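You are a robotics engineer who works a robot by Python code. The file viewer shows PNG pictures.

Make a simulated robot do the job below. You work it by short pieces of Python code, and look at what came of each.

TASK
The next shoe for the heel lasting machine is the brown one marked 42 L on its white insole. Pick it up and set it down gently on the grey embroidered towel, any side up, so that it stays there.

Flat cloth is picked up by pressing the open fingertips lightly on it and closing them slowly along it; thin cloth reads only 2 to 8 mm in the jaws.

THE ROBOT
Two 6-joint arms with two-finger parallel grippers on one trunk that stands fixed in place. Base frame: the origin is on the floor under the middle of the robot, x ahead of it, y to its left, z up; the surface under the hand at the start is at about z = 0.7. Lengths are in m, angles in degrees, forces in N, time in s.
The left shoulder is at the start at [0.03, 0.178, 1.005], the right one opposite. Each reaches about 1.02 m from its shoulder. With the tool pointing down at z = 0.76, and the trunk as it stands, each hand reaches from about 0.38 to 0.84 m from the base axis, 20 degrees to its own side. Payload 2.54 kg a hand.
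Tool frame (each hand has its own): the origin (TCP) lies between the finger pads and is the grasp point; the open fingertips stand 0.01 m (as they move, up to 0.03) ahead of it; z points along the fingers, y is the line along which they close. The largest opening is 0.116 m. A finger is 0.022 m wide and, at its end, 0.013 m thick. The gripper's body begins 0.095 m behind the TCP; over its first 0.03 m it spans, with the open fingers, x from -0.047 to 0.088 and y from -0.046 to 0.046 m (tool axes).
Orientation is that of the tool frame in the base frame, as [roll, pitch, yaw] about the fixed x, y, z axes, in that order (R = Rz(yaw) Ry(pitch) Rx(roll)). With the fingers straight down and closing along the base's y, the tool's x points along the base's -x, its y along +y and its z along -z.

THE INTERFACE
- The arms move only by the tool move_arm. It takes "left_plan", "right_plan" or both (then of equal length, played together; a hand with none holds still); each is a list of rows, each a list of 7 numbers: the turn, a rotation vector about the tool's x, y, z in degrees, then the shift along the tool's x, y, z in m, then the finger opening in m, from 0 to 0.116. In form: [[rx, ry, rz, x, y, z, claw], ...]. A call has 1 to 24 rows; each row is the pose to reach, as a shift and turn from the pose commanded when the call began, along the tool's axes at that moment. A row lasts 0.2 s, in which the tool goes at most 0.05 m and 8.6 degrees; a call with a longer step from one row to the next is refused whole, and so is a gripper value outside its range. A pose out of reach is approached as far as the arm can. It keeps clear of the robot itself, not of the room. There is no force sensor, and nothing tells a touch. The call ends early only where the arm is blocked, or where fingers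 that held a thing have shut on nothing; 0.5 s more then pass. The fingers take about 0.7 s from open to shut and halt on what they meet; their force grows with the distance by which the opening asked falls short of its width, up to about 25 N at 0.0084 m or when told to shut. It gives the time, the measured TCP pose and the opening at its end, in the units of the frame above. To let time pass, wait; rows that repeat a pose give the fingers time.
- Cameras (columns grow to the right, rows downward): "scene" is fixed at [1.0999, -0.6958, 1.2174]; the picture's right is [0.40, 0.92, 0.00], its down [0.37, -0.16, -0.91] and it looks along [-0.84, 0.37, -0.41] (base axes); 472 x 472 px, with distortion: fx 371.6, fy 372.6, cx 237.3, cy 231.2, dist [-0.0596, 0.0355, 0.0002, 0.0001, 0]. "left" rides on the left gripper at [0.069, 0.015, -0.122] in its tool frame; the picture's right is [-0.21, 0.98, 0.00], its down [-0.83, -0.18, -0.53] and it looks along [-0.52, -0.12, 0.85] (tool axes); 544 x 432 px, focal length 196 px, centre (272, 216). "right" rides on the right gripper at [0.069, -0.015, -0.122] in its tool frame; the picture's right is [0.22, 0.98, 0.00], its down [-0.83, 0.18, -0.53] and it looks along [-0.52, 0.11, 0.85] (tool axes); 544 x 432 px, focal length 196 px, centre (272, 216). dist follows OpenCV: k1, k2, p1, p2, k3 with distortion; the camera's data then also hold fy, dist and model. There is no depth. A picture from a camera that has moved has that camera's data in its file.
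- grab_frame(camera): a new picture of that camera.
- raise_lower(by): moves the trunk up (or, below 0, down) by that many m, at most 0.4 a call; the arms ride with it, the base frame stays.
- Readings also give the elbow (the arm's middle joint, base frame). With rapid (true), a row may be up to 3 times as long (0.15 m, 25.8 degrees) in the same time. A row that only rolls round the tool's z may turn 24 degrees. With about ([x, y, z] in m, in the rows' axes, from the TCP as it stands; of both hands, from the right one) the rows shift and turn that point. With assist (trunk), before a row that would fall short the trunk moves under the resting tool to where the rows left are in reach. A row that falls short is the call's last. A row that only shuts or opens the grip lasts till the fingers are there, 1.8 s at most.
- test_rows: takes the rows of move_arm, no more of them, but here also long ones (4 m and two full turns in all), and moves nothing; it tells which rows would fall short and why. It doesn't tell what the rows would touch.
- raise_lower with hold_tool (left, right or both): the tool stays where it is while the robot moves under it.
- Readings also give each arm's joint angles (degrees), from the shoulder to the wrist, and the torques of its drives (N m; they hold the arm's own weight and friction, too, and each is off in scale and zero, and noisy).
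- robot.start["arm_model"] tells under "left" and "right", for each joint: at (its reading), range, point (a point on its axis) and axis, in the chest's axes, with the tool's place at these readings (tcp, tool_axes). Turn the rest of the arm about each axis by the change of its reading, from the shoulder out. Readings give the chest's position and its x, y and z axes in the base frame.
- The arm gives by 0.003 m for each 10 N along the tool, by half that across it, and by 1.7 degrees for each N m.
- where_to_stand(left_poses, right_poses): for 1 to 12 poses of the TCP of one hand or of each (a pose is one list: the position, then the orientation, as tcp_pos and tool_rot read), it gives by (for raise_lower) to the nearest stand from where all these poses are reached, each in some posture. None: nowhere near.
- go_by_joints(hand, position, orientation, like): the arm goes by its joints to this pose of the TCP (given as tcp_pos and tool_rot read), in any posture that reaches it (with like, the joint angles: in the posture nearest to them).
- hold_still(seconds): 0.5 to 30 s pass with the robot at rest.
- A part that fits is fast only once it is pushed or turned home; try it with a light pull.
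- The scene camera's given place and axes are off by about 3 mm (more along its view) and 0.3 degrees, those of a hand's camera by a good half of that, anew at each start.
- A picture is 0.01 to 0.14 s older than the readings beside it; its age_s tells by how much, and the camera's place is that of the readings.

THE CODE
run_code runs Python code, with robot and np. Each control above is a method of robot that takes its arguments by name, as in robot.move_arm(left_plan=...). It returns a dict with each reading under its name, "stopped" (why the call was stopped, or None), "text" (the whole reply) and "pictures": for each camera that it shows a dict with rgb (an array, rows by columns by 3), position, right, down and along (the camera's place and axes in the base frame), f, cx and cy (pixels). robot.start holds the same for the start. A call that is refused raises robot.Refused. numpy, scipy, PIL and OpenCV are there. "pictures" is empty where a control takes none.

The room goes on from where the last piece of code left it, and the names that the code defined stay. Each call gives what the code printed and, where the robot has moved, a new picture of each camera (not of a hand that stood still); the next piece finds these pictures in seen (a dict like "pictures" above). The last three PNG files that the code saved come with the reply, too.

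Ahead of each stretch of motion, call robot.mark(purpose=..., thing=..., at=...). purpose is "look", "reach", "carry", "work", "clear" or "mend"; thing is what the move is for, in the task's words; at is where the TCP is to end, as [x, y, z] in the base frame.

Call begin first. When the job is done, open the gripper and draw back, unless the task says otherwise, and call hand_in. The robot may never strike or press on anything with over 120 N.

Request:
begin()

```text
The code runs in /workdir/runs/start0.
clock: 0.0
left_tcp_pos: [0.5494, -0.0564, 1.0209]
left_tool_rot: [-180.0, 0.0, 180.0]
left_finger_gap: 0.1161
left_joint angles: [-24.4, 24.5, 0.0, 100.4, -0.1, 89.8, 24.4]
left_joint torques: [-2.78, -21.04, 0.33, -10.61, -0.11, 0.0, 0.25]
left_elbow: [0.1625, 0.1192, 1.3271]
right_tcp_pos: [0.3221, -0.4493, 0.9576]
right_tool_rot: [179.9, -0.1, 179.9]
right_finger_gap: 0.116
right_joint angles: [42.9, 1.4, 0.0, 118.0, 0.0, 89.9, -42.9]
right_joint torques: [-0.52, -11.85, -0.33, -11.22, 0.03, -0.02, -0.03]
right_elbow: [0.0373, -0.1838, 1.3567]
trunk travel left (down, up): [-0.053, 0.487]
chest position: [0.0016, -0.002, 1.0023]
chest axes: [[1.0, 0.0004, -0.0023], [-0.0004, 1.0, 0.0012], [0.0023, -0.0012, 1.0]]
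at 0 s; pictures: scene, right, left
```

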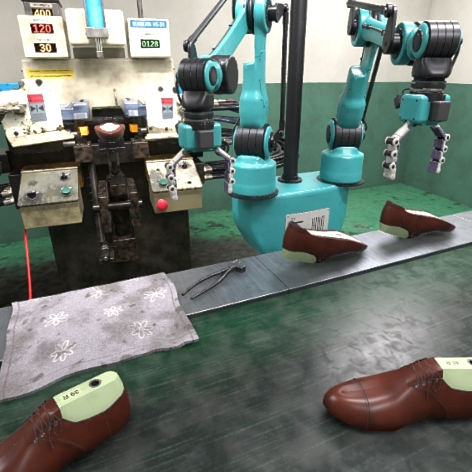

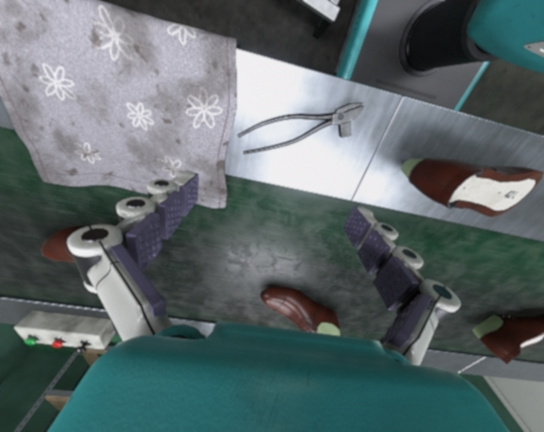

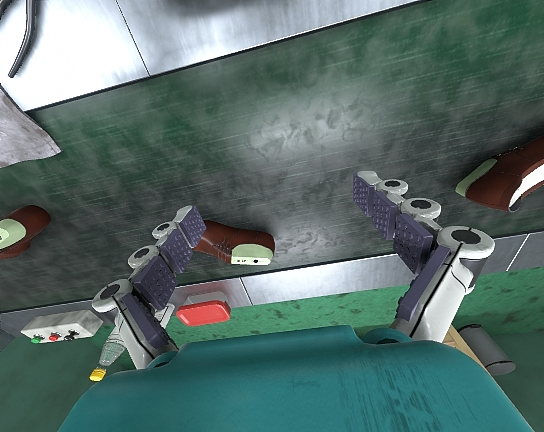

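```python
from PIL import Image
import cv2
print(robot.start.keys())
P=robot.start['pictures']
for k,v in P.items():
    print(k,{a:(b if a!='rgb' else b.shape) for a,b in v.items()})
def up(rgb,box,s,name):
    im=Image.fromarray(rgb).crop(box); im=im.resize((im.width*s,im.height*s),Image.BICUBIC); im.save(name)
up(P['scene']['rgb'],(0,0,472,472),3,'s.png')
up(P['right']['rgb'],(384,130,544,240),8,'r.png')
up(P['scene']['rgb'],(260,170,472,290),6,'s2.png')
print(robot.start['arm_model'])
```

```text
dict_keys(['stopped', 'text', 'clock', 'left_tcp_pos', 'left_tool_rot', 'left_finger_gap', 'left_joint angles', 'left_joint torques', 'left_elbow', 'right_tcp_pos', 'right_tool_rot', 'right_finger_gap', 'right_joint angles', 'right_joint torques', 'right_elbow', 'trunk travel left (down, up)', 'chest position', 'chest axes', 'pictures', 'arm_model'])
scene {'position': array([ 1.0999, -0.6958,  1.2174]), 'right': array([0.4026, 0.9154, 0.    ]), 'down': array([ 0.3742, -0.1646, -0.9126]), 'along': array([-0.8354,  0.3674, -0.4088]), 'f': 371.6, 'cx': 237.3, 'cy': 231.2, 'fy': 372.6, 'dist': array([-0.0596,  0.0355,  0.0002,  0.0001,  0.    ]), 'model': 'radial', 'age_s': 0.034, 'rgb': (472, 472, 3)}
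right {'position': array([ 0.254 , -0.4649,  1.0793]), 'right': array([-0.2166,  0.9762,  0.0019]), 'down': array([0.8255, 0.1821, 0.5341]), 'along': array([ 0.5211,  0.1172, -0.8454]), 'f': 196.5, 'cx': 272.0, 'cy': 216.0, 'age_s': 0.028, 'rgb': (432, 544, 3)}
left {'position': array([ 0.4812, -0.0431,  1.142 ]), 'right': array([0.2129, 0.9771, 0.0017]), 'down': array([ 0.8251, -0.1808,  0.5354]), 'along': array([ 0.5235, -0.1125, -0.8446]), 'f': 196.5, 'cx': 272.0, 'cy': 216.0, 'age_s': 0.038, 'rgb': (432, 544, 3)}
{'left': {'at': [-24.38, 24.54, 0.0, 100.42, -0.07, 89.85, 24.44], 'range': [[-129.0, 129.0], [-52.0, 84.0], [0.0, 0.0], [28.0, 167.0], [-164.0, 164.0], [-115.0, 115.0], [-172.0, 172.0]], 'point': [[0.0281, 0.1792, -0.1626], [0.0277, 0.1794, 0.0012], [0.0676, 0.1613, 0.0978], [0.1607, 0.1192, 0.3232], [0.4533, -0.0134, 0.265], [0.5443, -0.0547, 0.2653], [0.5447, -0.0548, 0.2003]], 'axis': [[-0.0023, 0.0012, 1.0], [0.0, 0.0, 0.0], [0.0, 0.0, 0.0], [0.0, 0.0, 0.0], [-0.9108, 0.4128, -0.0026], [0.4128, 0.9108, 0.0011], [-0.0052, 0.0012, 1.0]], 'slides': [False, False, False, False, False, False, False], 'tcp': [0.5456, -0.055, 0.0203], 'tool_axes': [[-1.0, -0.001, -0.0052], [-0.001, 1.0, -0.0012], [0.0052, -0.0012, -1.0]]}, 'right': {'at': [42.9, 1.4, 0.0, 118.05, 0.04, 89.93, -42.92], 'range': [[-129.0, 129.0], [-52.0, 84.0], [0.0, 0.0], [28.0, 167.0], [-164.0, 164.0], [-115.0, 115.0], [-172.0, 172.0]], 'point': [[0.0281, -0.1771, -0.1621], [0.0277, -0.1769, 0.0016], [0.0294, -0.1785, 0.1077], [0.0332, -0.1823, 0.3551], [0.2446, -0.3786, 0.2024], [0.3179, -0.4467, 0.2026], [0.3181, -0.4468, 0.1376]], 'axis': [[0.0023, -0.0012, -1.0], [0.0, 0.0, 0.0], [0.0, 0.0, 0.0], [0.0, 0.0, 0.0], [0.7325, -0.6807, 0.0025], [0.6807, 0.7325, 0.0013], [0.0036, -0.0016, -1.0]],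 'slides': [False, False, False, False, False, False, False], 'tcp': [0.3187, -0.4471, -0.0424], 'tool_axes': [[-1.0, -0.0004, -0.0036], [-0.0004, 1.0, -0.0016], [0.0036, -0.0016, -1.0]]}}
at 0 s; pictures: s.png, r.png, s2.png
```

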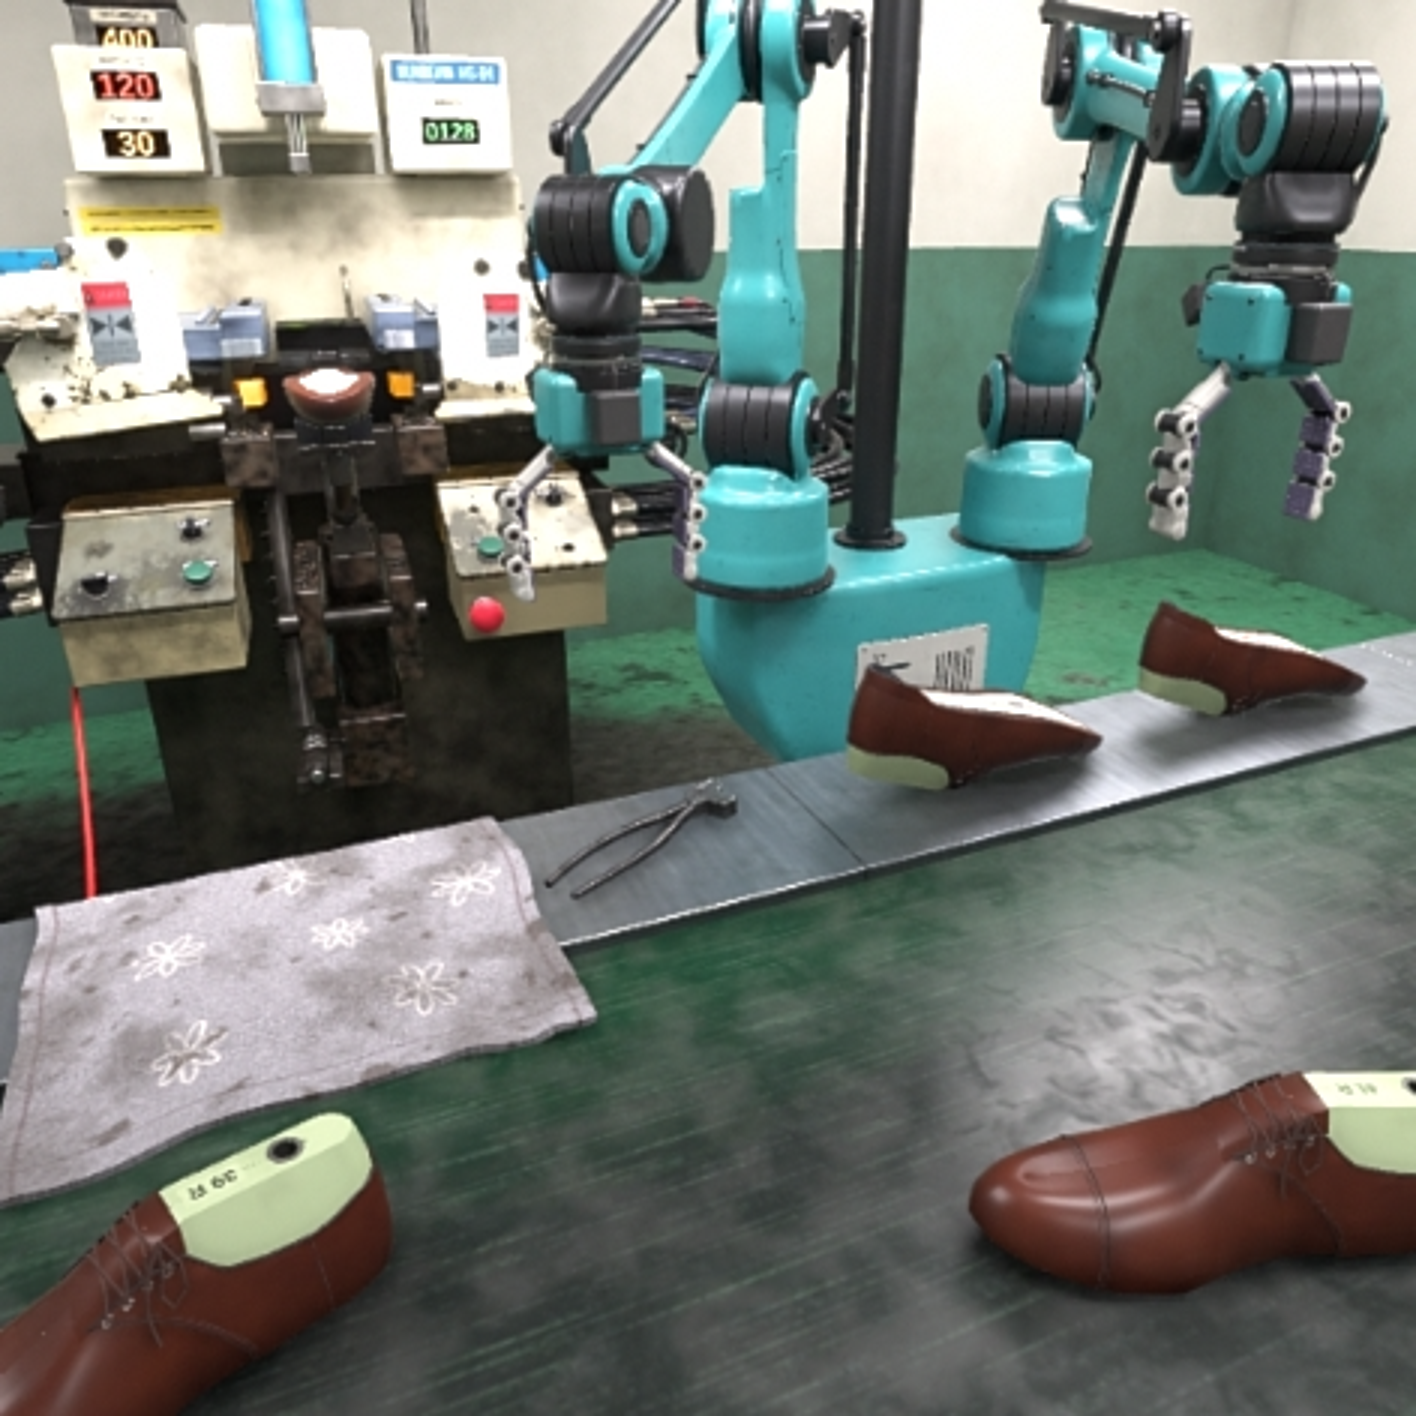

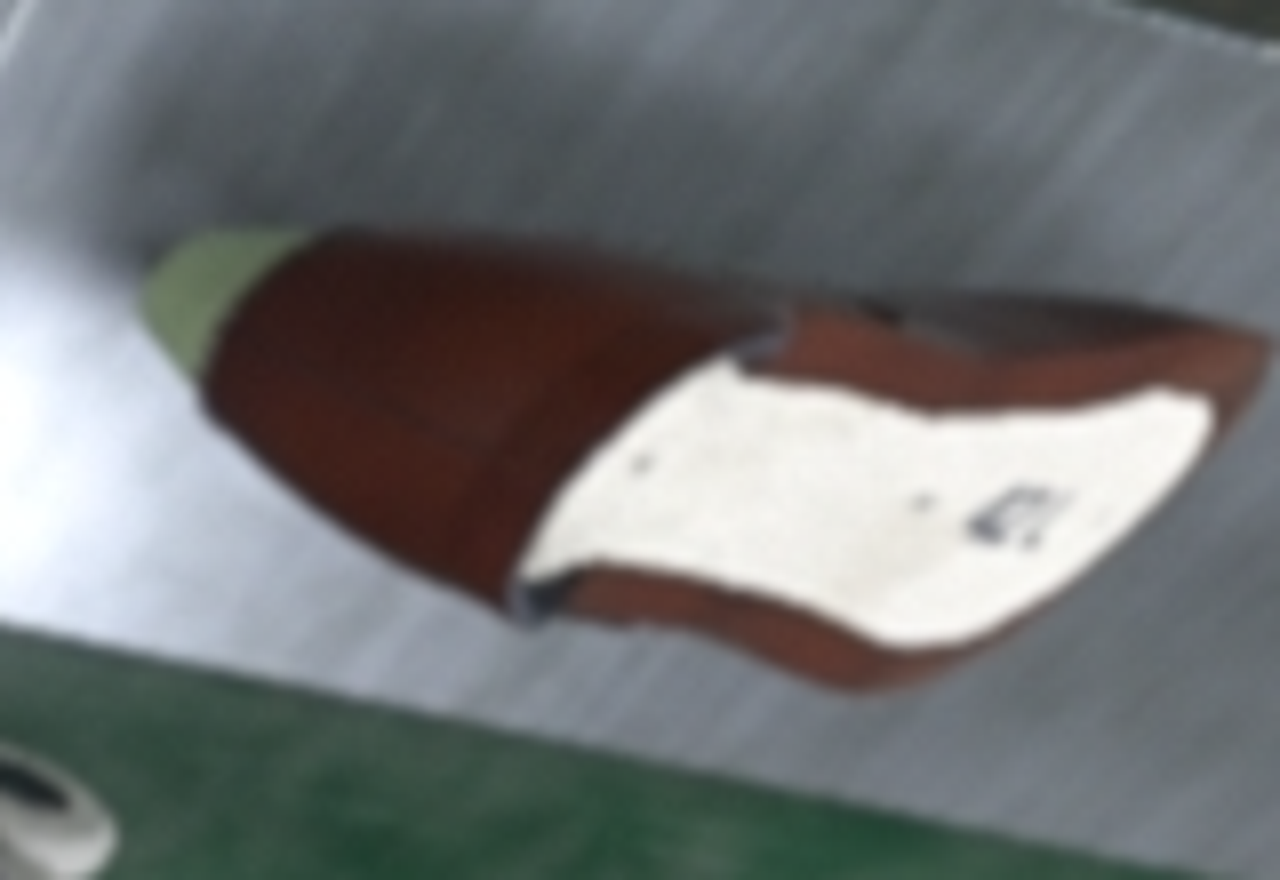

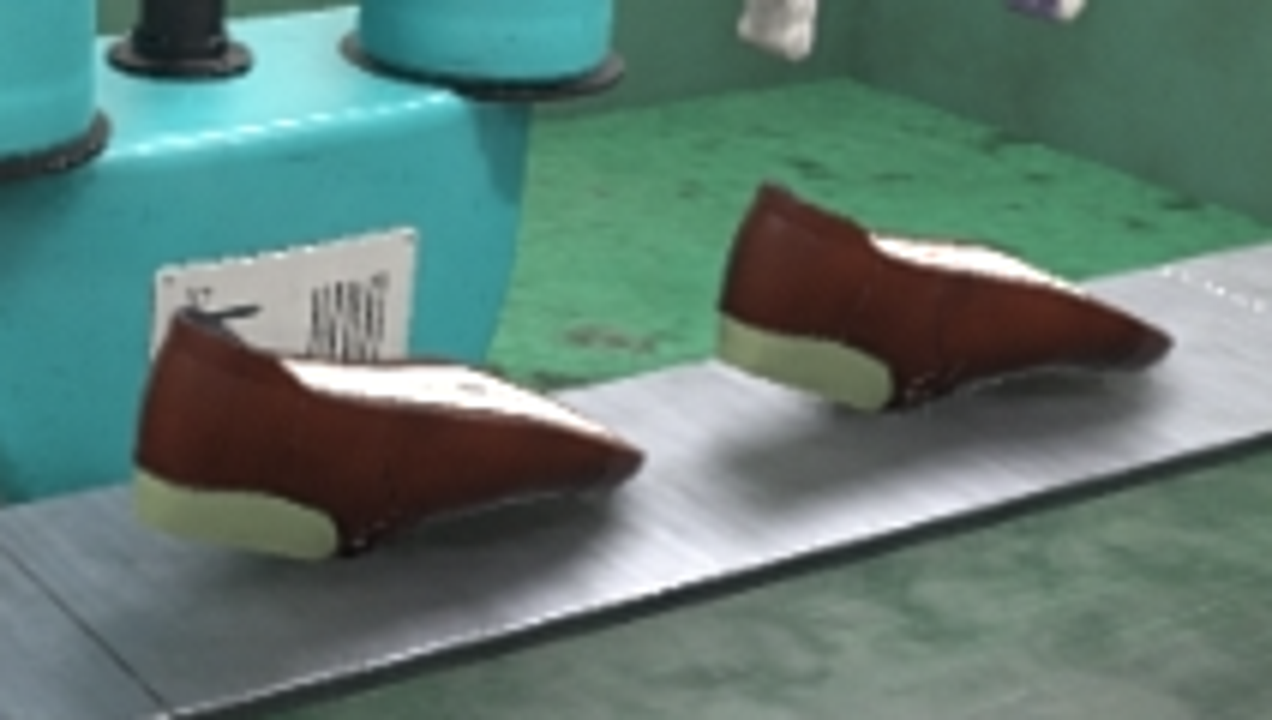

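```python
from scipy.spatial.transform import Rotation as Rot
def ray(c,u,v):
    if 'dist' in c:
        K=np.array([[c['f'],0,c['cx']],[0,c['fy'],c['cy']],[0,0,1]])
        x,y=cv2.undistortPoints(np.array([[[u,v]]],float),K,np.array(c['dist']))[0,0]
    else:
        x=(u-c['cx'])/c['f']; y=(v-c['cy'])/c['f']
    d=x*np.array(c['right'])+y*np.array(c['down'])+np.array(c['along'])
    return np.array(c['position']),d/np.linalg.norm(d)
def onz(c,u,v,z):
    o,d=ray(c,u,v); return o+d*(z-o[2])/d[2]
def proj(c,p):
    p=np.atleast_2d(p)-c['position']
    X=np.stack([p@c['right'],p@c['down'],p@c['along']],1)
    x=X[:,0]/X[:,2]; y=X[:,1]/X[:,2]
    if 'dist' in c:
        k1,k2,p1,p2,k3=c['dist']; r2=x*x+y*y; s=1+k1*r2+k2*r2*r2
        x,y=x*s+2*p1*x*y+p2*(r2+2*x*x), y*s+p1*(r2+2*y*y)+2*p2*x*y
    return np.stack([x*c['f']+c['cx'],y*c.get('fy',c['f'])+c['cy']],1)
def tri(*obs):
    A=np.zeros((3,3));b=np.zeros(3);R=[]
    for c,u,v in obs:
        o,d=ray(c,u,v);M=np.eye(3)-np.outer(d,d);A+=M;b+=M@o;R.append((o,M))
    p=np.linalg.solve(A,b)
    return p.round(4),[round(float(np.linalg.norm(M@(p-o))),4) for o,M in R]
S=P['scene'];Rr=P['right'];L=P['left']
s2=lambda x,y:(S,260+x/6-0.5,170+y/6-0.5)
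r8=lambda x,y:(Rr,384+x/8-.5,130+y/8-.5)
print('toe',tri(s2(645,458),r8(1270,345)))
print('mark',tri(s2(455,385),r8(1010,515)))
print('heel bottom',tri(s2(135,520),r8(140,290)))
print('towel corners',tri((S,165,272.5),(Rr,236,39)),tri((S,198.5,339),(Rr,226,208),(L,61,151)), tri((S,12,302),(Rr,0,0))[0])
print('plier',tri((S,182.5,294.5),(Rr,239,136)),tri((S,191,298),(Rr,244,152),(L,11,76)))
for uv in [(165,272.5),(198.5,339),(12,302),(0,400)]: print(onz(S,*uv,0.705))
for uv in [(236,39),(226,208),(45,182),(0,100)]: print(onz(Rr,*uv,0.705))
def ortho(c,x0,x1,y0,y1,z,res,name=None):
    xs=np.arange(x1,x0,-res); ys=np.arange(y1,y0,-res)
    X,Y=np.meshgrid(xs,ys,indexing='ij')
    pts=np.stack([X.ravel(),Y.ravel(),np.full(X.size,z) if np.isscalar(z) else z(X,Y).ravel()],1)
    uv=proj(c,pts).reshape(*X.shape,2).astype(np.float32)
    im=cv2.remap(c['rgb'],uv[...,0],uv[...,1],cv2.INTER_CUBIC)
    im[(((pts-c['position'])@c['along'])<0.01).reshape(X.shape)]=0
    if name: Image.fromarray(im).save(name)
    return im
a=ortho(Rr,0.0,1.1,-1.0,0.8,0.705,0.0015); b=ortho(S,0.0,1.1,-1.0,0.8,0.705,0.0015); c=ortho(L,0.0,1.1,-1.0,0.8,0.705,0.0015)
Image.fromarray(a).save('a.png');Image.fromarray(b).save('b.png');Image.fromarray(c).save('c.png')
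```

```text
toe (array([0.2714, 0.1363, 0.6738]), [0.0011, 0.0011])
mark (array([ 0.3105, -0.0321,  0.7692]), [0.0034, 0.0034])
heel bottom (array([ 0.3133, -0.2137,  0.7323]), [0.0004, 0.0004])
towel corners (array([ 0.2026, -0.5255,  0.6945]), [0.0051, 0.0051]) (array([ 0.4941, -0.5209,  0.6919]), [0.0043, 0.0029, 0.0057]) [ 0.2244 -0.8814  0.6925]
plier (array([ 0.3336, -0.5081,  0.6973]), [0.0003, 0.0003]) (array([ 0.3593, -0.4957,  0.7031]), [0.0037, 0.0012, 0.0039])
[ 0.22384133 -0.52460336  0.705     ]
[ 0.51559068 -0.52599234  0.705     ]
[ 0.21439208 -0.89722061  0.705     ]
[ 0.53019691 -0.88527626  0.705     ]
[ 0.20243321 -0.52856232  0.705     ]
[ 0.4861919  -0.51612698  0.705     ]
[ 0.50425504 -0.87982365  0.705     ]
[ 0.36133734 -0.89655287  0.705     ]
at 0 s; pictures: a.png, b.png, c.png
```

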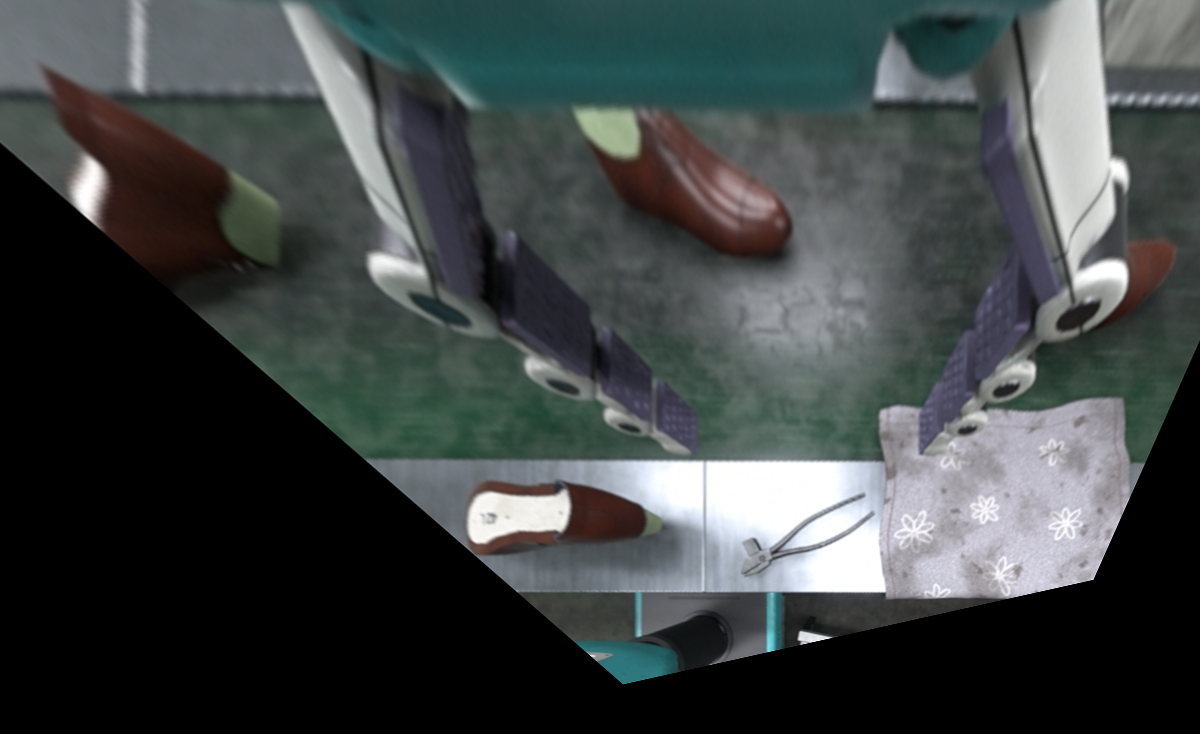

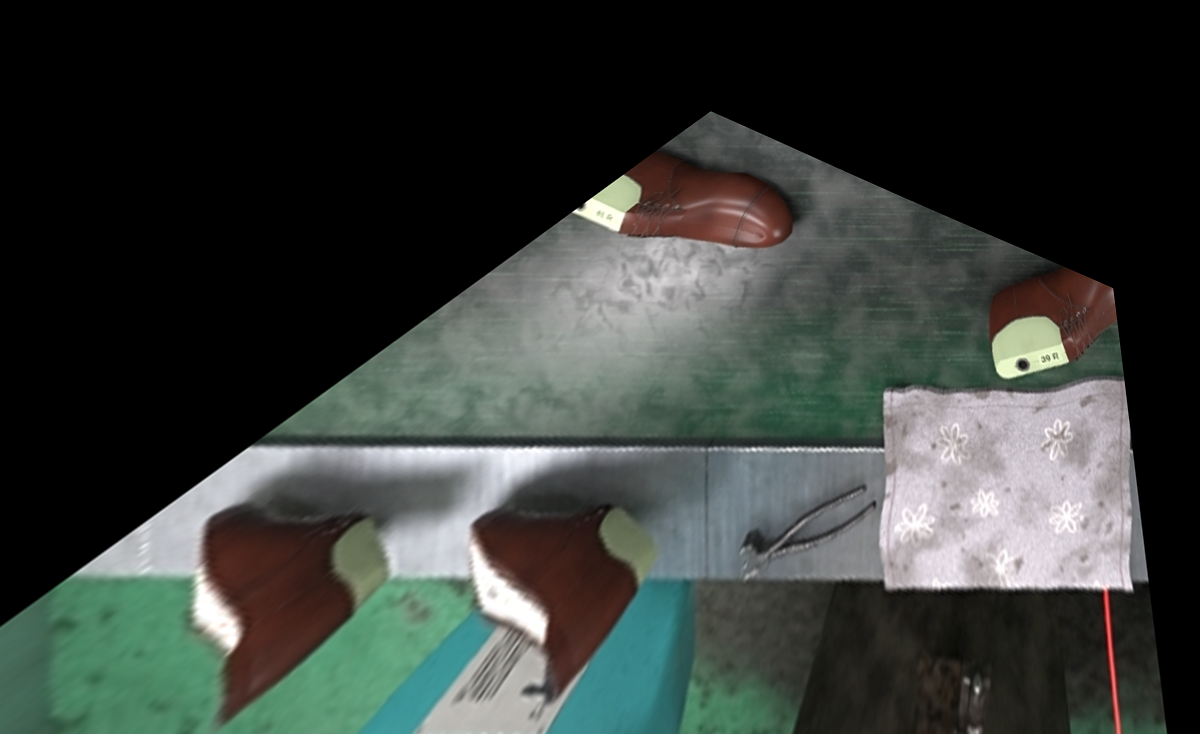

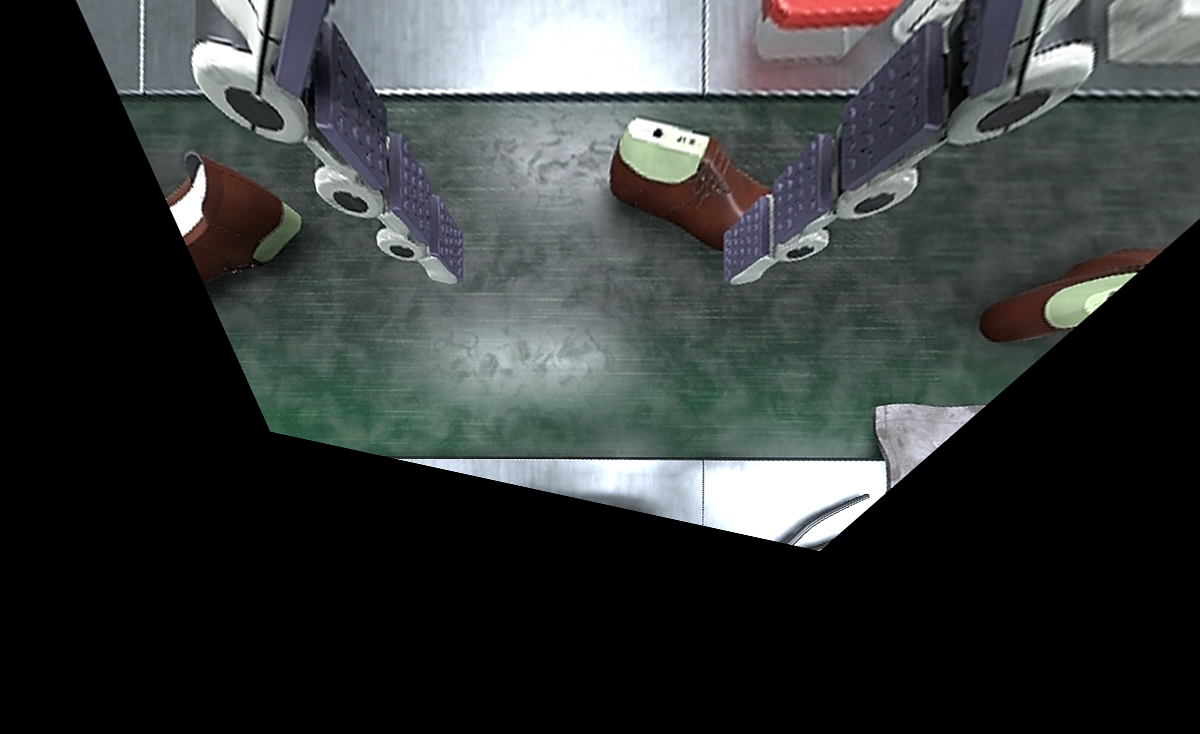

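```python
def avg(cam,n=8):
    fr=[robot.grab_frame(camera=cam)['pictures'][cam] for _ in range(n)]
    c=dict(fr[-1]); c['rgb']=np.mean([f['rgb'].astype(float) for f in fr],0).round().astype(np.uint8); return c
Ra=avg('right'); Sa=avg('scene')
im=ortho(Ra,0.26,0.36,-0.09,0.03,lambda X,Y:0.769-0.3*(Y+0.032),0.00015)
Image.fromarray(np.rot90(im,-1)).save('a.png')
up(Sa['rgb'],(270,205,380,275),12,'b.png')
up(Ra['rgb'],(384,130,544,240),8,'c.png')
for yaw in (90,-90):
  for p in ([0.31,-0.11,0.76],[0.31,-0.11,0.92],[0.34,-0.7,0.76]):
    print(yaw,p,robot.where_to_stand(right_poses=[p+[180,0,yaw]])['text'])
```

```text
90 [0.31, -0.11, 0.76] by: None
90 [0.31, -0.11, 0.92] by: 0.0
90 [0.34, -0.7, 0.76] by: 0.0
-90 [0.31, -0.11, 0.76] by: None
-90 [0.31, -0.11, 0.92] by: 0.0
-90 [0.34, -0.7, 0.76] by: 0.0
at 0 s; pictures: scene, a.png, b.png, c.png
```

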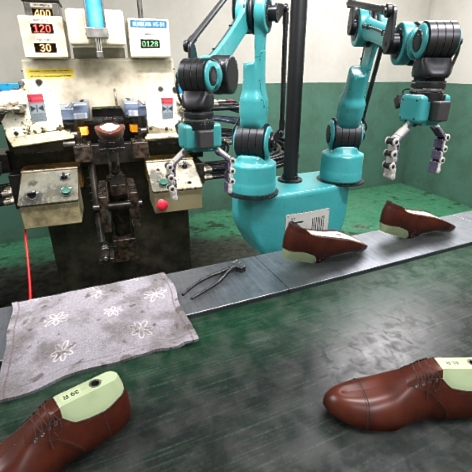

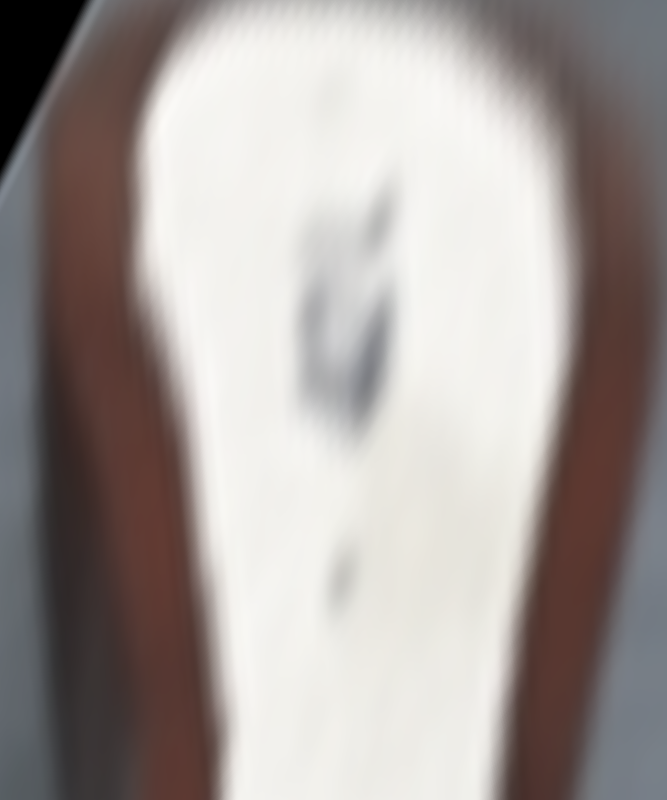

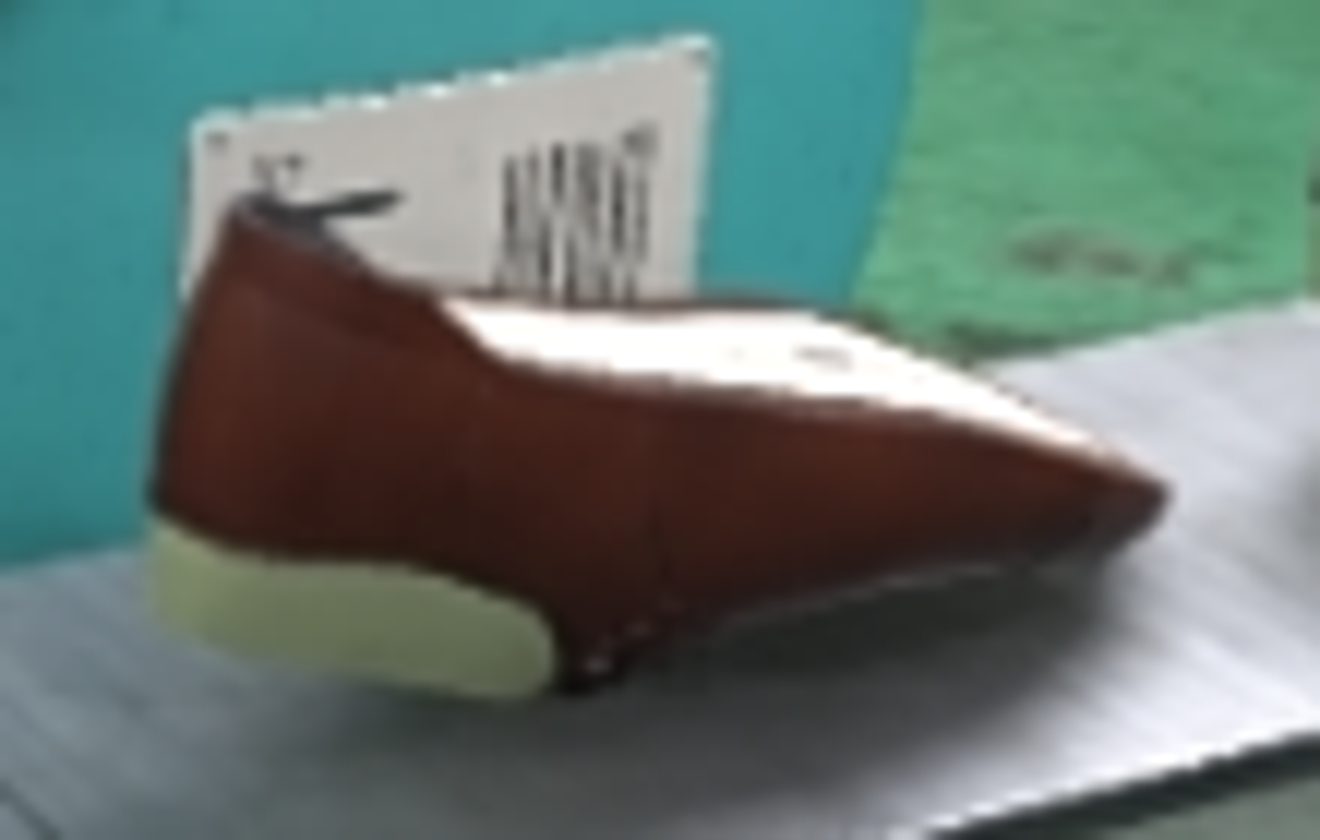

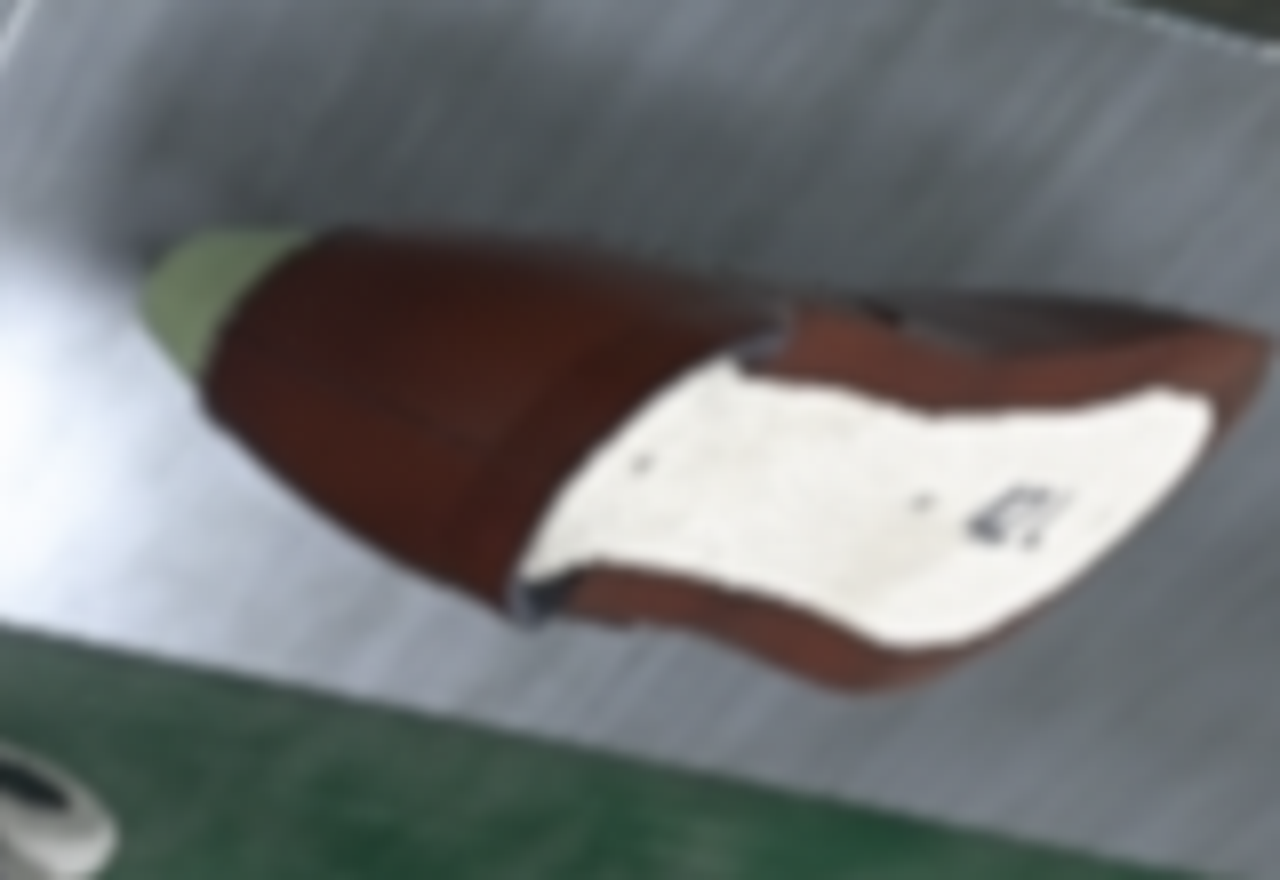

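```python
def Rm(rpy): return Rot.from_euler('xyz',rpy,degrees=True)
def ori(yaw,lx=0,ly=0):
    # lx: turn about base x, ly about base y
    return Rot.from_euler('y',ly,degrees=True)*Rot.from_euler('x',lx,degrees=True)*Rm([180,0,yaw])
def ws(p,R): 
    return robot.where_to_stand(right_poses=[list(map(float,p))+list(map(float,R.as_euler('xyz',degrees=True)))]).get('by')
print(ori(90).as_matrix().round(2), ori(90,-20).as_matrix().round(2))
for z in (0.75,0.765,0.78,0.80,0.83):
    print(z,[(lx,ly,ws([0.31,-0.11,z],ori(90,lx,ly))) for lx,ly in [(0,0),(-10,0),(-20,0),(-30,0),(0,5),(0,10),(0,15),(-15,5),(-15,10),(-20,5)]])
```

```text
[[ 0.  1.  0.]
 [ 1. -0. -0.]
 [ 0.  0. -1.]] [[ 0.    1.    0.  ]
 [ 0.94 -0.   -0.34]
 [-0.34  0.   -0.94]]
0.75 [(0, 0, None), (-10, 0, None), (-20, 0, None), (-30, 0, None), (0, 5, None), (0, 10, None), (0, 15, None), (-15, 5, None), (-15, 10, None), (-20, 5, None)]
0.765 [(0, 0, None), (-10, 0, None), (-20, 0, None), (-30, 0, None), (0, 5, None), (0, 10, 0.0), (0, 15, 0.0), (-15, 5, None), (-15, 10, 0.0), (-20, 5, None)]
0.78 [(0, 0, 0.0), (-10, 0, 0.0), (-20, 0, 0.0), (-30, 0, None), (0, 5, 0.0), (0, 10, 0.0), (0, 15, 0.0), (-15, 5, 0.0), (-15, 10, 0.0), (-20, 5, 0.0)]
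0.8 [(0, 0, 0.0), (-10, 0, 0.0), (-20, 0, 0.0), (-30, 0, 0.0), (0, 5, 0.0), (0, 10, 0.0), (0, 15, 0.0), (-15, 5, 0.0), (-15, 10, 0.0), (-20, 5, 0.0)]
0.83 [(0, 0, 0.0), (-10, 0, 0.0), (-20, 0, 0.0), (-30, 0, 0.0), (0, 5, 0.0), (0, 10, 0.0), (0, 15, 0.0), (-15, 5, 0.0), (-15, 10, 0.0), (-20, 5, 0.0)]
at 0 s; pictures: scene
```

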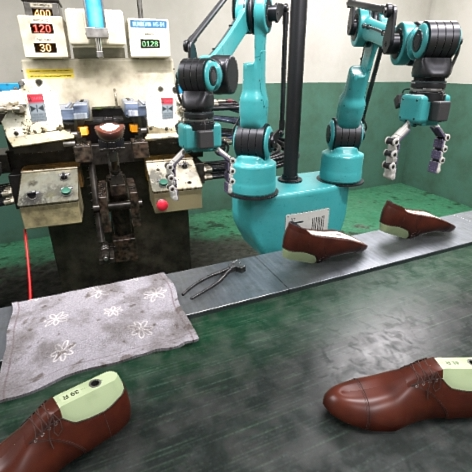

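```python
def onx(c,u,v,x):
    o,d=ray(c,u,v); return o+d*(x-o[0])/d[0]
s12=lambda x,y:(S,270+x/12-.5,205+y/12-.5)
for n,(x,y),X in [('heeltop',(240,200),.312),('heel low',(150,610),.312),('cone',(540,698),.325),('toe',(1170,490),.31),('toe low',(1100,548),.32),('mark',(825,355),.31),('near edge',(520,370),.34),('near edge2',(720,400),.345),('near3',(930,425),.355),('far edge',(520,297),.28),('far2',(790,290),.265)]:
    print(n,onx(*s12(x,y),X).round(3))
from scipy.spatial.transform import Slerp
from scipy.interpolate import CubicSpline, PchipInterpolator
cur={'p':np.array(robot.start['right_tcp_pos']),'R':Rm(robot.start['right_tool_rot'])}
def rows_from(ps,Rs,gs):
    R0=cur['R'];p0=cur['p'];out=[]
    for p,R,g in zip(ps,Rs,gs):
        out.append([*map(float,(R0.inv()*R).as_rotvec(degrees=True)),*map(float,R0.inv().apply(np.array(p)-p0)),float(g)])
    return out
def ease(n,a=0.25):
    t=np.linspace(0,1,400); v=np.minimum(1,np.minimum(t/a,(1-t)/a))+0.15; s=np.cumsum(v); s=(s-s[0])/(s[-1]-s[0])
    return np.interp(np.arange(1,n+1)/n,t,s)
def bez(pts,s):
    pts=[np.array(p,float) for p in pts]; tt=np.linspace(0,1,300)[:,None]
    q=[np.tile(p,(300,1)) for p in pts]
    while len(q)>1: q=[(1-tt)*a+tt*b for a,b in zip(q[:-1],q[1:])]
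    q=q[0]; d=np.r_[0,np.cumsum(np.linalg.norm(np.diff(q,axis=0),axis=1))]; d/=max(d[-1],1e-9)
    return np.stack([np.interp(s,d,q[:,i]) for i in range(3)],1)
def plan(ctrl,R1,n,g):
    s=ease(n); ps=bez([cur['p']]+ctrl,s); Rs=Slerp([0,1],Rot.concatenate([cur['R'],R1]))(s)
    Rs=[Rs[i] for i in range(n)]
    st=np.linalg.norm(np.diff(np.vstack([cur['p'],ps]),axis=0),axis=1).max()
    an=max(np.degrees((a.inv()*b).magnitude()) for a,b in zip([cur['R']]+Rs[:-1],Rs))
    print('max step',round(st,4),round(an,2))
    return rows_from(ps,Rs,[g]*n if np.isscalar(g) else g),ps[-1],R1
def go(pl,**k):
    r=robot.move_arm(right_plan=pl[0],**k); print(r['text'])
    if r['stopped'] is None: cur['p']=np.array(pl[1]);cur['R']=pl[2]
    else: cur['p']=np.array(r['right_tcp_pos']);cur['R']=Rm(r['right_tool_rot'])
    return r
pl=plan([[0.33,-0.18,0.95],[0.318,-0.105,0.865]],ori(90,-5,3),14,0.116)
print(robot.test_rows(right_plan=pl[0])['text'])
```

```text
heeltop [ 0.312 -0.196  0.834]
heel low [ 0.312 -0.213  0.734]
cone [ 0.325 -0.11   0.694]
toe [0.31  0.098 0.702]
toe low [0.32  0.067 0.696]
mark [ 0.31  -0.023  0.763]
near edge [ 0.34  -0.136  0.792]
near edge2 [ 0.345 -0.082  0.777]
near3 [ 0.355 -0.027  0.764]
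far edge [ 0.28  -0.094  0.779]
far2 [0.265 0.002 0.758]
max step 0.0333 8.21
every row is in reach
at 0 s; pictures: scene
```

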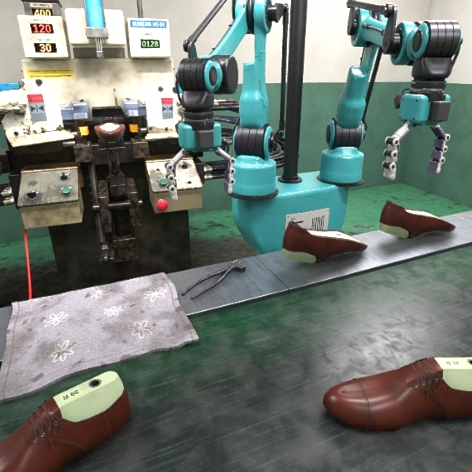

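```python
robot.mark(purpose='reach',thing='brown shoe marked 42 L',at=[0.318,-0.105,0.865])
r=go(pl)
H=avg('right',6)
up(H['rgb'],(0,0,544,432),3,'a.png')
im=ortho(H,0.26,0.36,-0.08,0.04,lambda X,Y:0.765-0.3*(Y+0.027),0.00015,'b.png')
```

```text
clock: 4.1
left_tcp_pos: [0.5491, -0.0562, 1.0211]
left_tool_rot: [-180.0, 0.0, 180.0]
left_finger_gap: 0.1161
left_joint angles: [-24.4, 24.6, 0.0, 100.4, -0.1, 89.9, 24.5]
left_joint torques: [-2.96, -21.1, 0.4, -10.44, -0.16, -0.02, 0.25]
left_elbow: [0.1649, 0.1154, 1.3261]
right_tcp_pos: [0.3181, -0.1048, 0.8665]
right_tool_rot: [-177.1, 5.2, 90.4]
right_finger_gap: 0.116
right_joint angles: [-18.0, 0.0, 0.0, 139.2, -4.1, 94.2, 107.6]
right_joint torques: [-0.72, -9.18, 0.13, -9.14, -0.13, 0.08, 0.02]
right_elbow: [0.0297, -0.1792, 1.3558]
right joints allow a turn about the tool's z of: [60.0, -280.0]
trunk travel left (down, up): [-0.053, 0.487]
chest position: [0.0027, -0.0, 1.0041]
chest axes: [[1.0, 0.0, -0.0022], [0.0, 1.0, 0.0004], [0.0022, -0.0004, 1.0]]
at 4 s; pictures: scene, right, a.png, b.png
```

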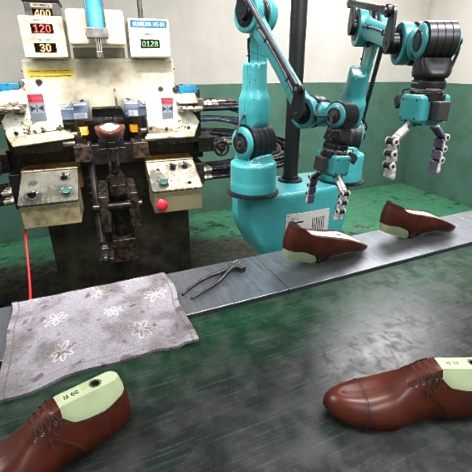

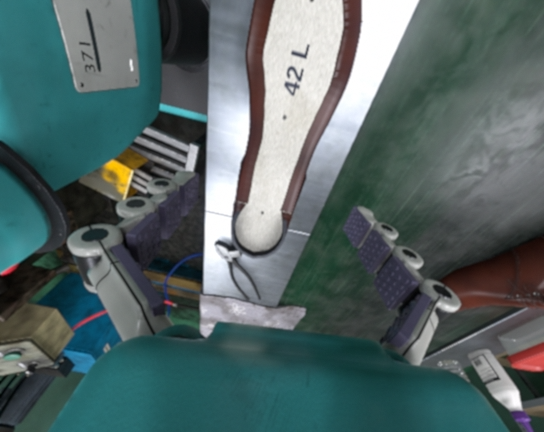

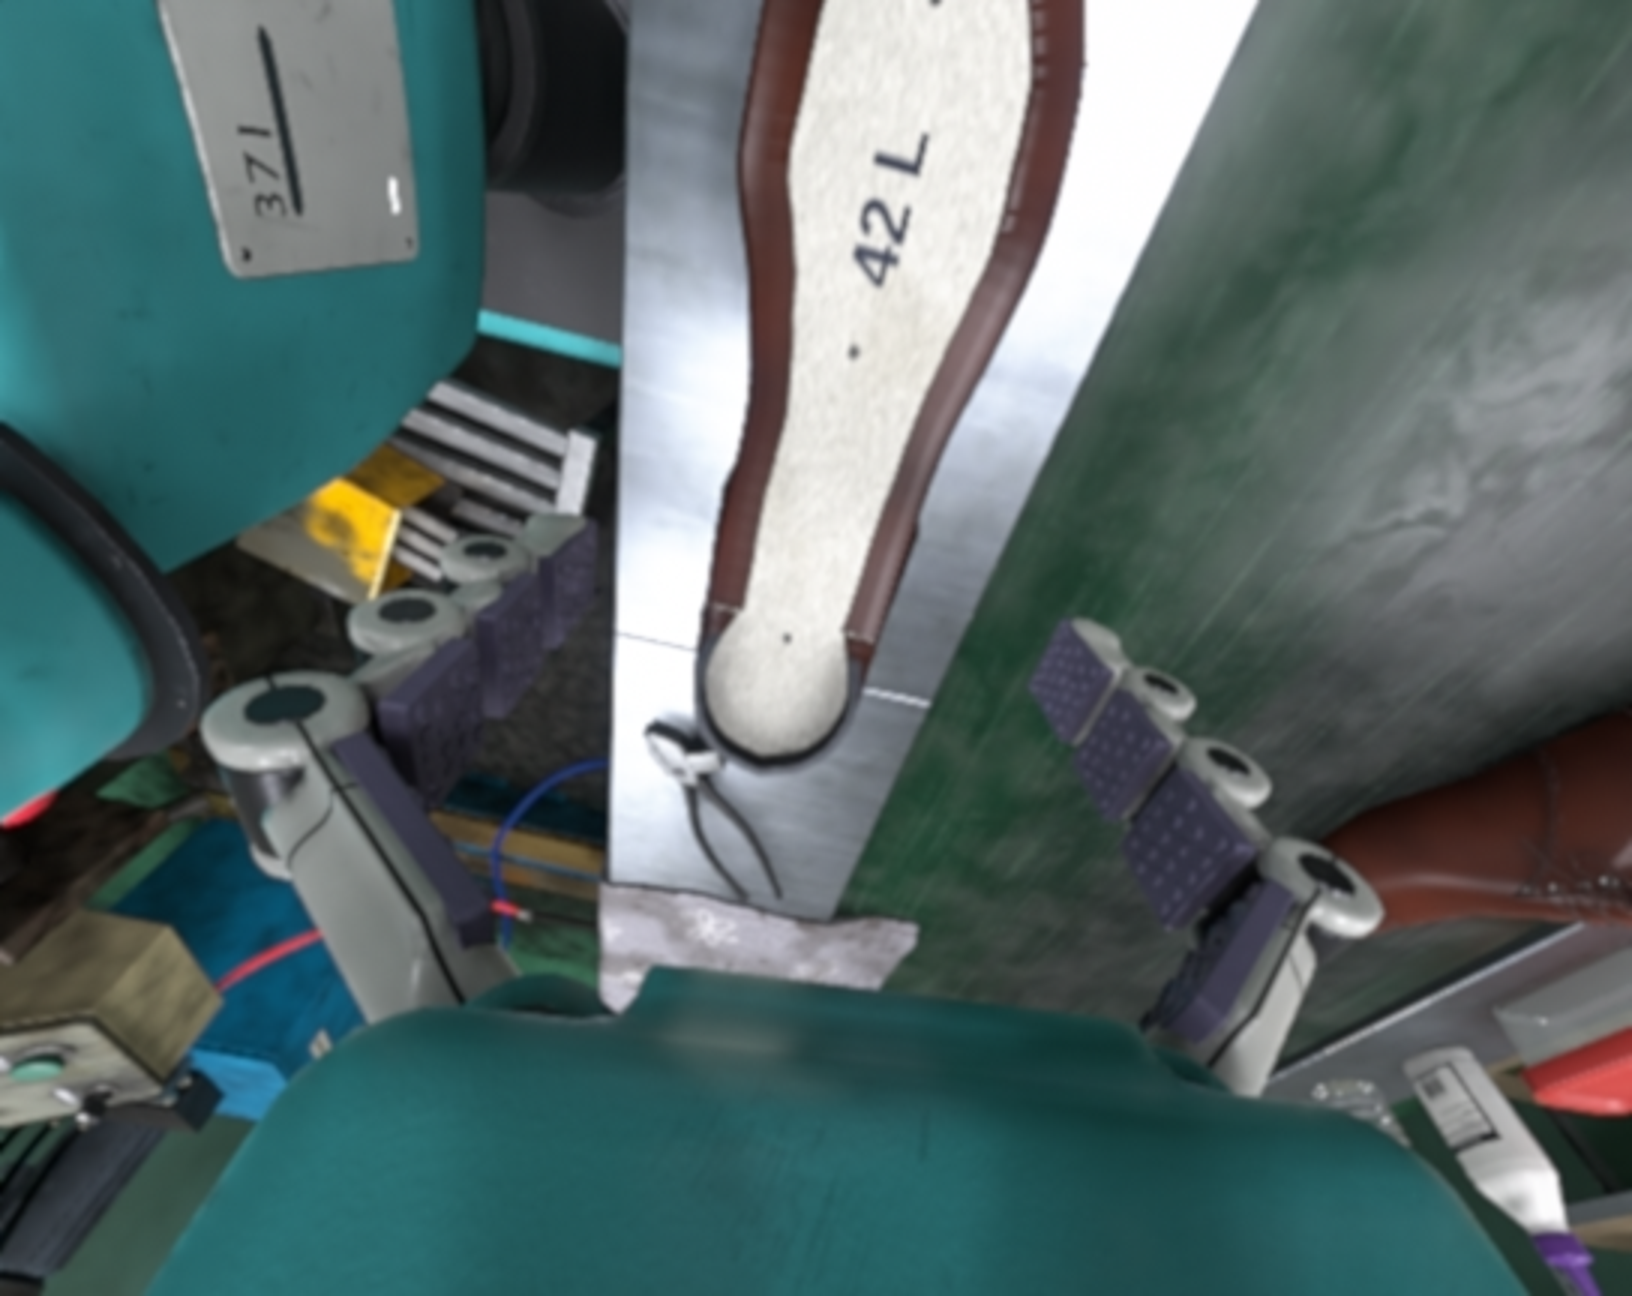

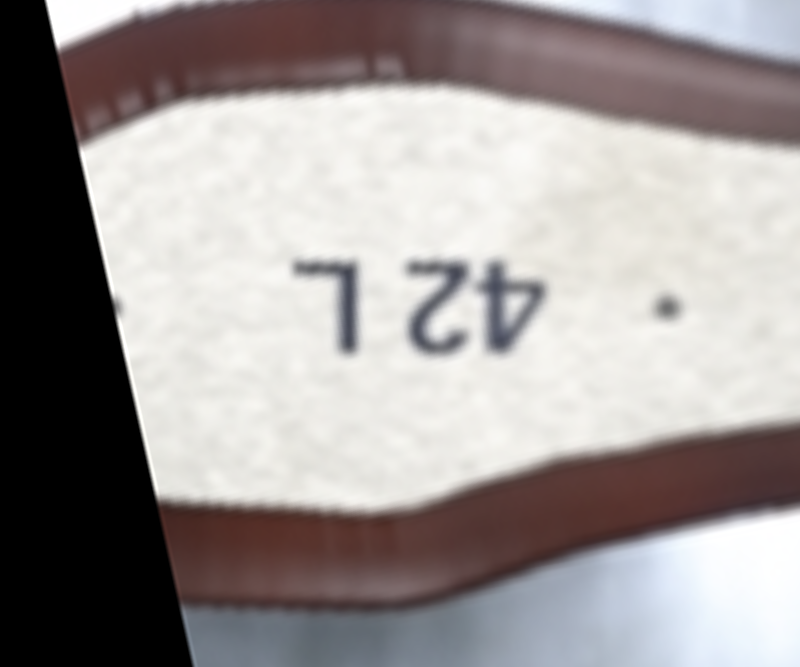

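```python
h3=lambda x,y:(H,x/3-.5,y/3-.5)
print('tack mid',tri(h3(854,352),r8(922,502)))
print('tack heel',tri(h3(787,638),r8(641,463)))
print('mark',tri(h3(885,230),r8(1005,515)))
zf=lambda X,Y:np.interp(Y,[-0.2,-0.15,-0.06,-0.02,0.08],[0.815,0.80,0.773,0.76,0.71])
im=ortho(H,0.24,0.39,-0.23,0.05,zf,0.00025).copy()
for y in np.arange(-0.22,0.05,0.02):
    u=int((0.05-y)/0.00025); cv2.line(im,(u,0),(u,600),(255,255,0),1); cv2.putText(im,'%.2f'%y,(u+2,14),0,0.45,(255,0,0),1)
for x in np.arange(0.26,0.39,0.02):
    v=int((0.39-x)/0.00025); cv2.line(im,(0,v),(1120,v),(255,255,0),1); cv2.putText(im,'%.2f'%x,(2,v-2),0,0.45,(255,0,0),1)
Image.fromarray(im).save('a.png')
for y in (-0.10,-0.085):
 for z in (0.755,0.76,0.765,0.77):
  for lx,ly in [(-5,0),(-5,5),(-5,8),(-5,12),(-5,16)]:
    rr=rows_from([[0.315,y,z]],[ori(90,lx,ly)],[0.116])
    print(y,z,lx,ly,robot.test_rows(right_plan=rr)['text'][:260].replace('\n',' | '))
```

```text
tack mid (array([ 0.3124, -0.0593,  0.7778]), [0.0014, 0.0014])
tack heel (array([ 0.312 , -0.1536,  0.8042]), [0.0014, 0.0014])
mark (array([ 0.3129, -0.0274,  0.7692]), [0.0017, 0.0017])
-0.1 0.755 -5 0 right hand would fall short: row 1 (row 1: joint 3 at its end (1 is at the shoulder); short by 0.015 m and 0.0 degrees; the last pose is in reach with the trunk moved by -0.05 m; with assist the robot looks for a place from which the rows are in reach)
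-0.1 0.755 -5 5 right hand would fall short: row 1 (row 1: joint 3 at its end (1 is at the shoulder); short by 0.009 m and 0.0 degrees; the last pose is in reach with the trunk moved by -0.05 m; with assist the robot looks for a place from which the rows are in reach)
-0.1 0.755 -5 8 right hand would fall short: row 1 (row 1: joint 3 at its end (1 is at the shoulder); short by 0.004 m and 0.0 degrees; the last pose is in reach with the trunk moved by -0.05 m; with assist the robot looks for a place from which the rows are in reach)
-0.1 0.755 -5 12 every row is in reach
-0.1 0.755 -5 16 every row is in reach
-0.1 0.76 -5 0 right hand would fall short: row 1 (row 1: joint 3 at its end (1 is at the shoulder); short by 0.011 m and 0.0 degrees; the last pose is in reach with the trunk moved by -0.05 m; with assist the robot looks for a place from which the rows are in reach)
-0.1 0.76 -5 5 right hand would fall short: row 1 (row 1: joint 3 at its end (1 is at the shoulder); short by 0.004 m and 0.0 degrees; the last pose is in reach with the trunk moved by -0.05 m; with assist the robot looks for a place from which the rows are in reach)
-0.1 0.76 -5 8 every row is in reach
-0.1 0.76 -5 12 every row is in reach
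-0.1 0.76 -5 16 every row is in reach
-0.1 0.765 -5 0 right hand would fall short: row 1 (row 1: joint 3 at its end (1 is at the shoulder); short by 0.006 m and 0.0 degrees; the last pose is in reach with the trunk moved by -0.05 m; with assist the robot looks for a place from which the rows are in reach)
-0.1 0.765 -5 5 every row is in reach
-0.1 0.765 -5 8 every row is in reach
-0.1 0.765 -5 12 every row is in reach
-0.1 0.765 -5 16 every row is in reach
-0.1 0.77 -5 0 every row is in reach
-0.1 0.77 -5 5 every row is in reach
-0.1 0.77 -5 8 every row is in reach
-0.1 0.77 -5 12 every row is in reach
-0.1 0.77 -5 16 every row is in reach
-0.085 0.755 -5 0 right hand would fall short: row 1 (row 1: joint 3 at its end (1 is at the shoulder); short by 0.014 m and 0.0 degrees; the last pose is in reach with the trunk moved by -0.05 m; with assist the robot looks for a place from which the rows are in reach)
-0.085 0.755 -5 5 right hand would fall short: row 1 (row 1: joint 3 at its end (1 is at the shoulder); short by 0.007 m and 0.0 degrees; the last pose is in reach with the trunk moved by -0.05 m; with assist the robot looks for a place from which the rows are in reach)
-0.085 0.755 -5 8 every row is in reach
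-0.085 0.755 -5 12 every row is in reach
-0.085 0.755 -5 16 every row is in reach
-0.085 0.76 -5 0 right hand would fall short: row 1 (row 1: joint 3 at its end (1 is at the shoulder); short by 0.009 m and 0.0 degrees; the last pose is in reach with the trunk moved by -0.05 m; with assist the robot looks for a place from which the rows are in reach)
-0.085 0.76 -5 5 every row is in reach
-0.085 0.76 -5 8 every row is in reach
-0.085 0.76 -5 12 every row is in reach
-0.085 0.76 -5 16 every row is in reach
-0.085 0.765 -5 0 right hand would fall short: row 1 (row 1: joint 3 at its end (1 is at the shoulder); short by 0.004 m and 0.0 degrees; the last pose is in reach with the trunk moved by -0.05 m; with assist the robot looks for a place from which the rows are in reach)
-0.085 0.765 -5 5 every row is in reach
-0.085 0.765 -5 8 every row is in reach
-0.085 0.765 -5 12 every row is in reach
-0.085 0.765 -5 16 every row is in reach
-0.085 0.77 -5 0 every row is in reach
-0.085 0.77 -5 5 every row is in reach
-0.085 0.77 -5 8 every row is in reach
-0.085 0.77 -5 12 every row is in reach
-0.085 0.77 -5 16 every row is in reach
at 4 s; pictures: scene, a.png
```

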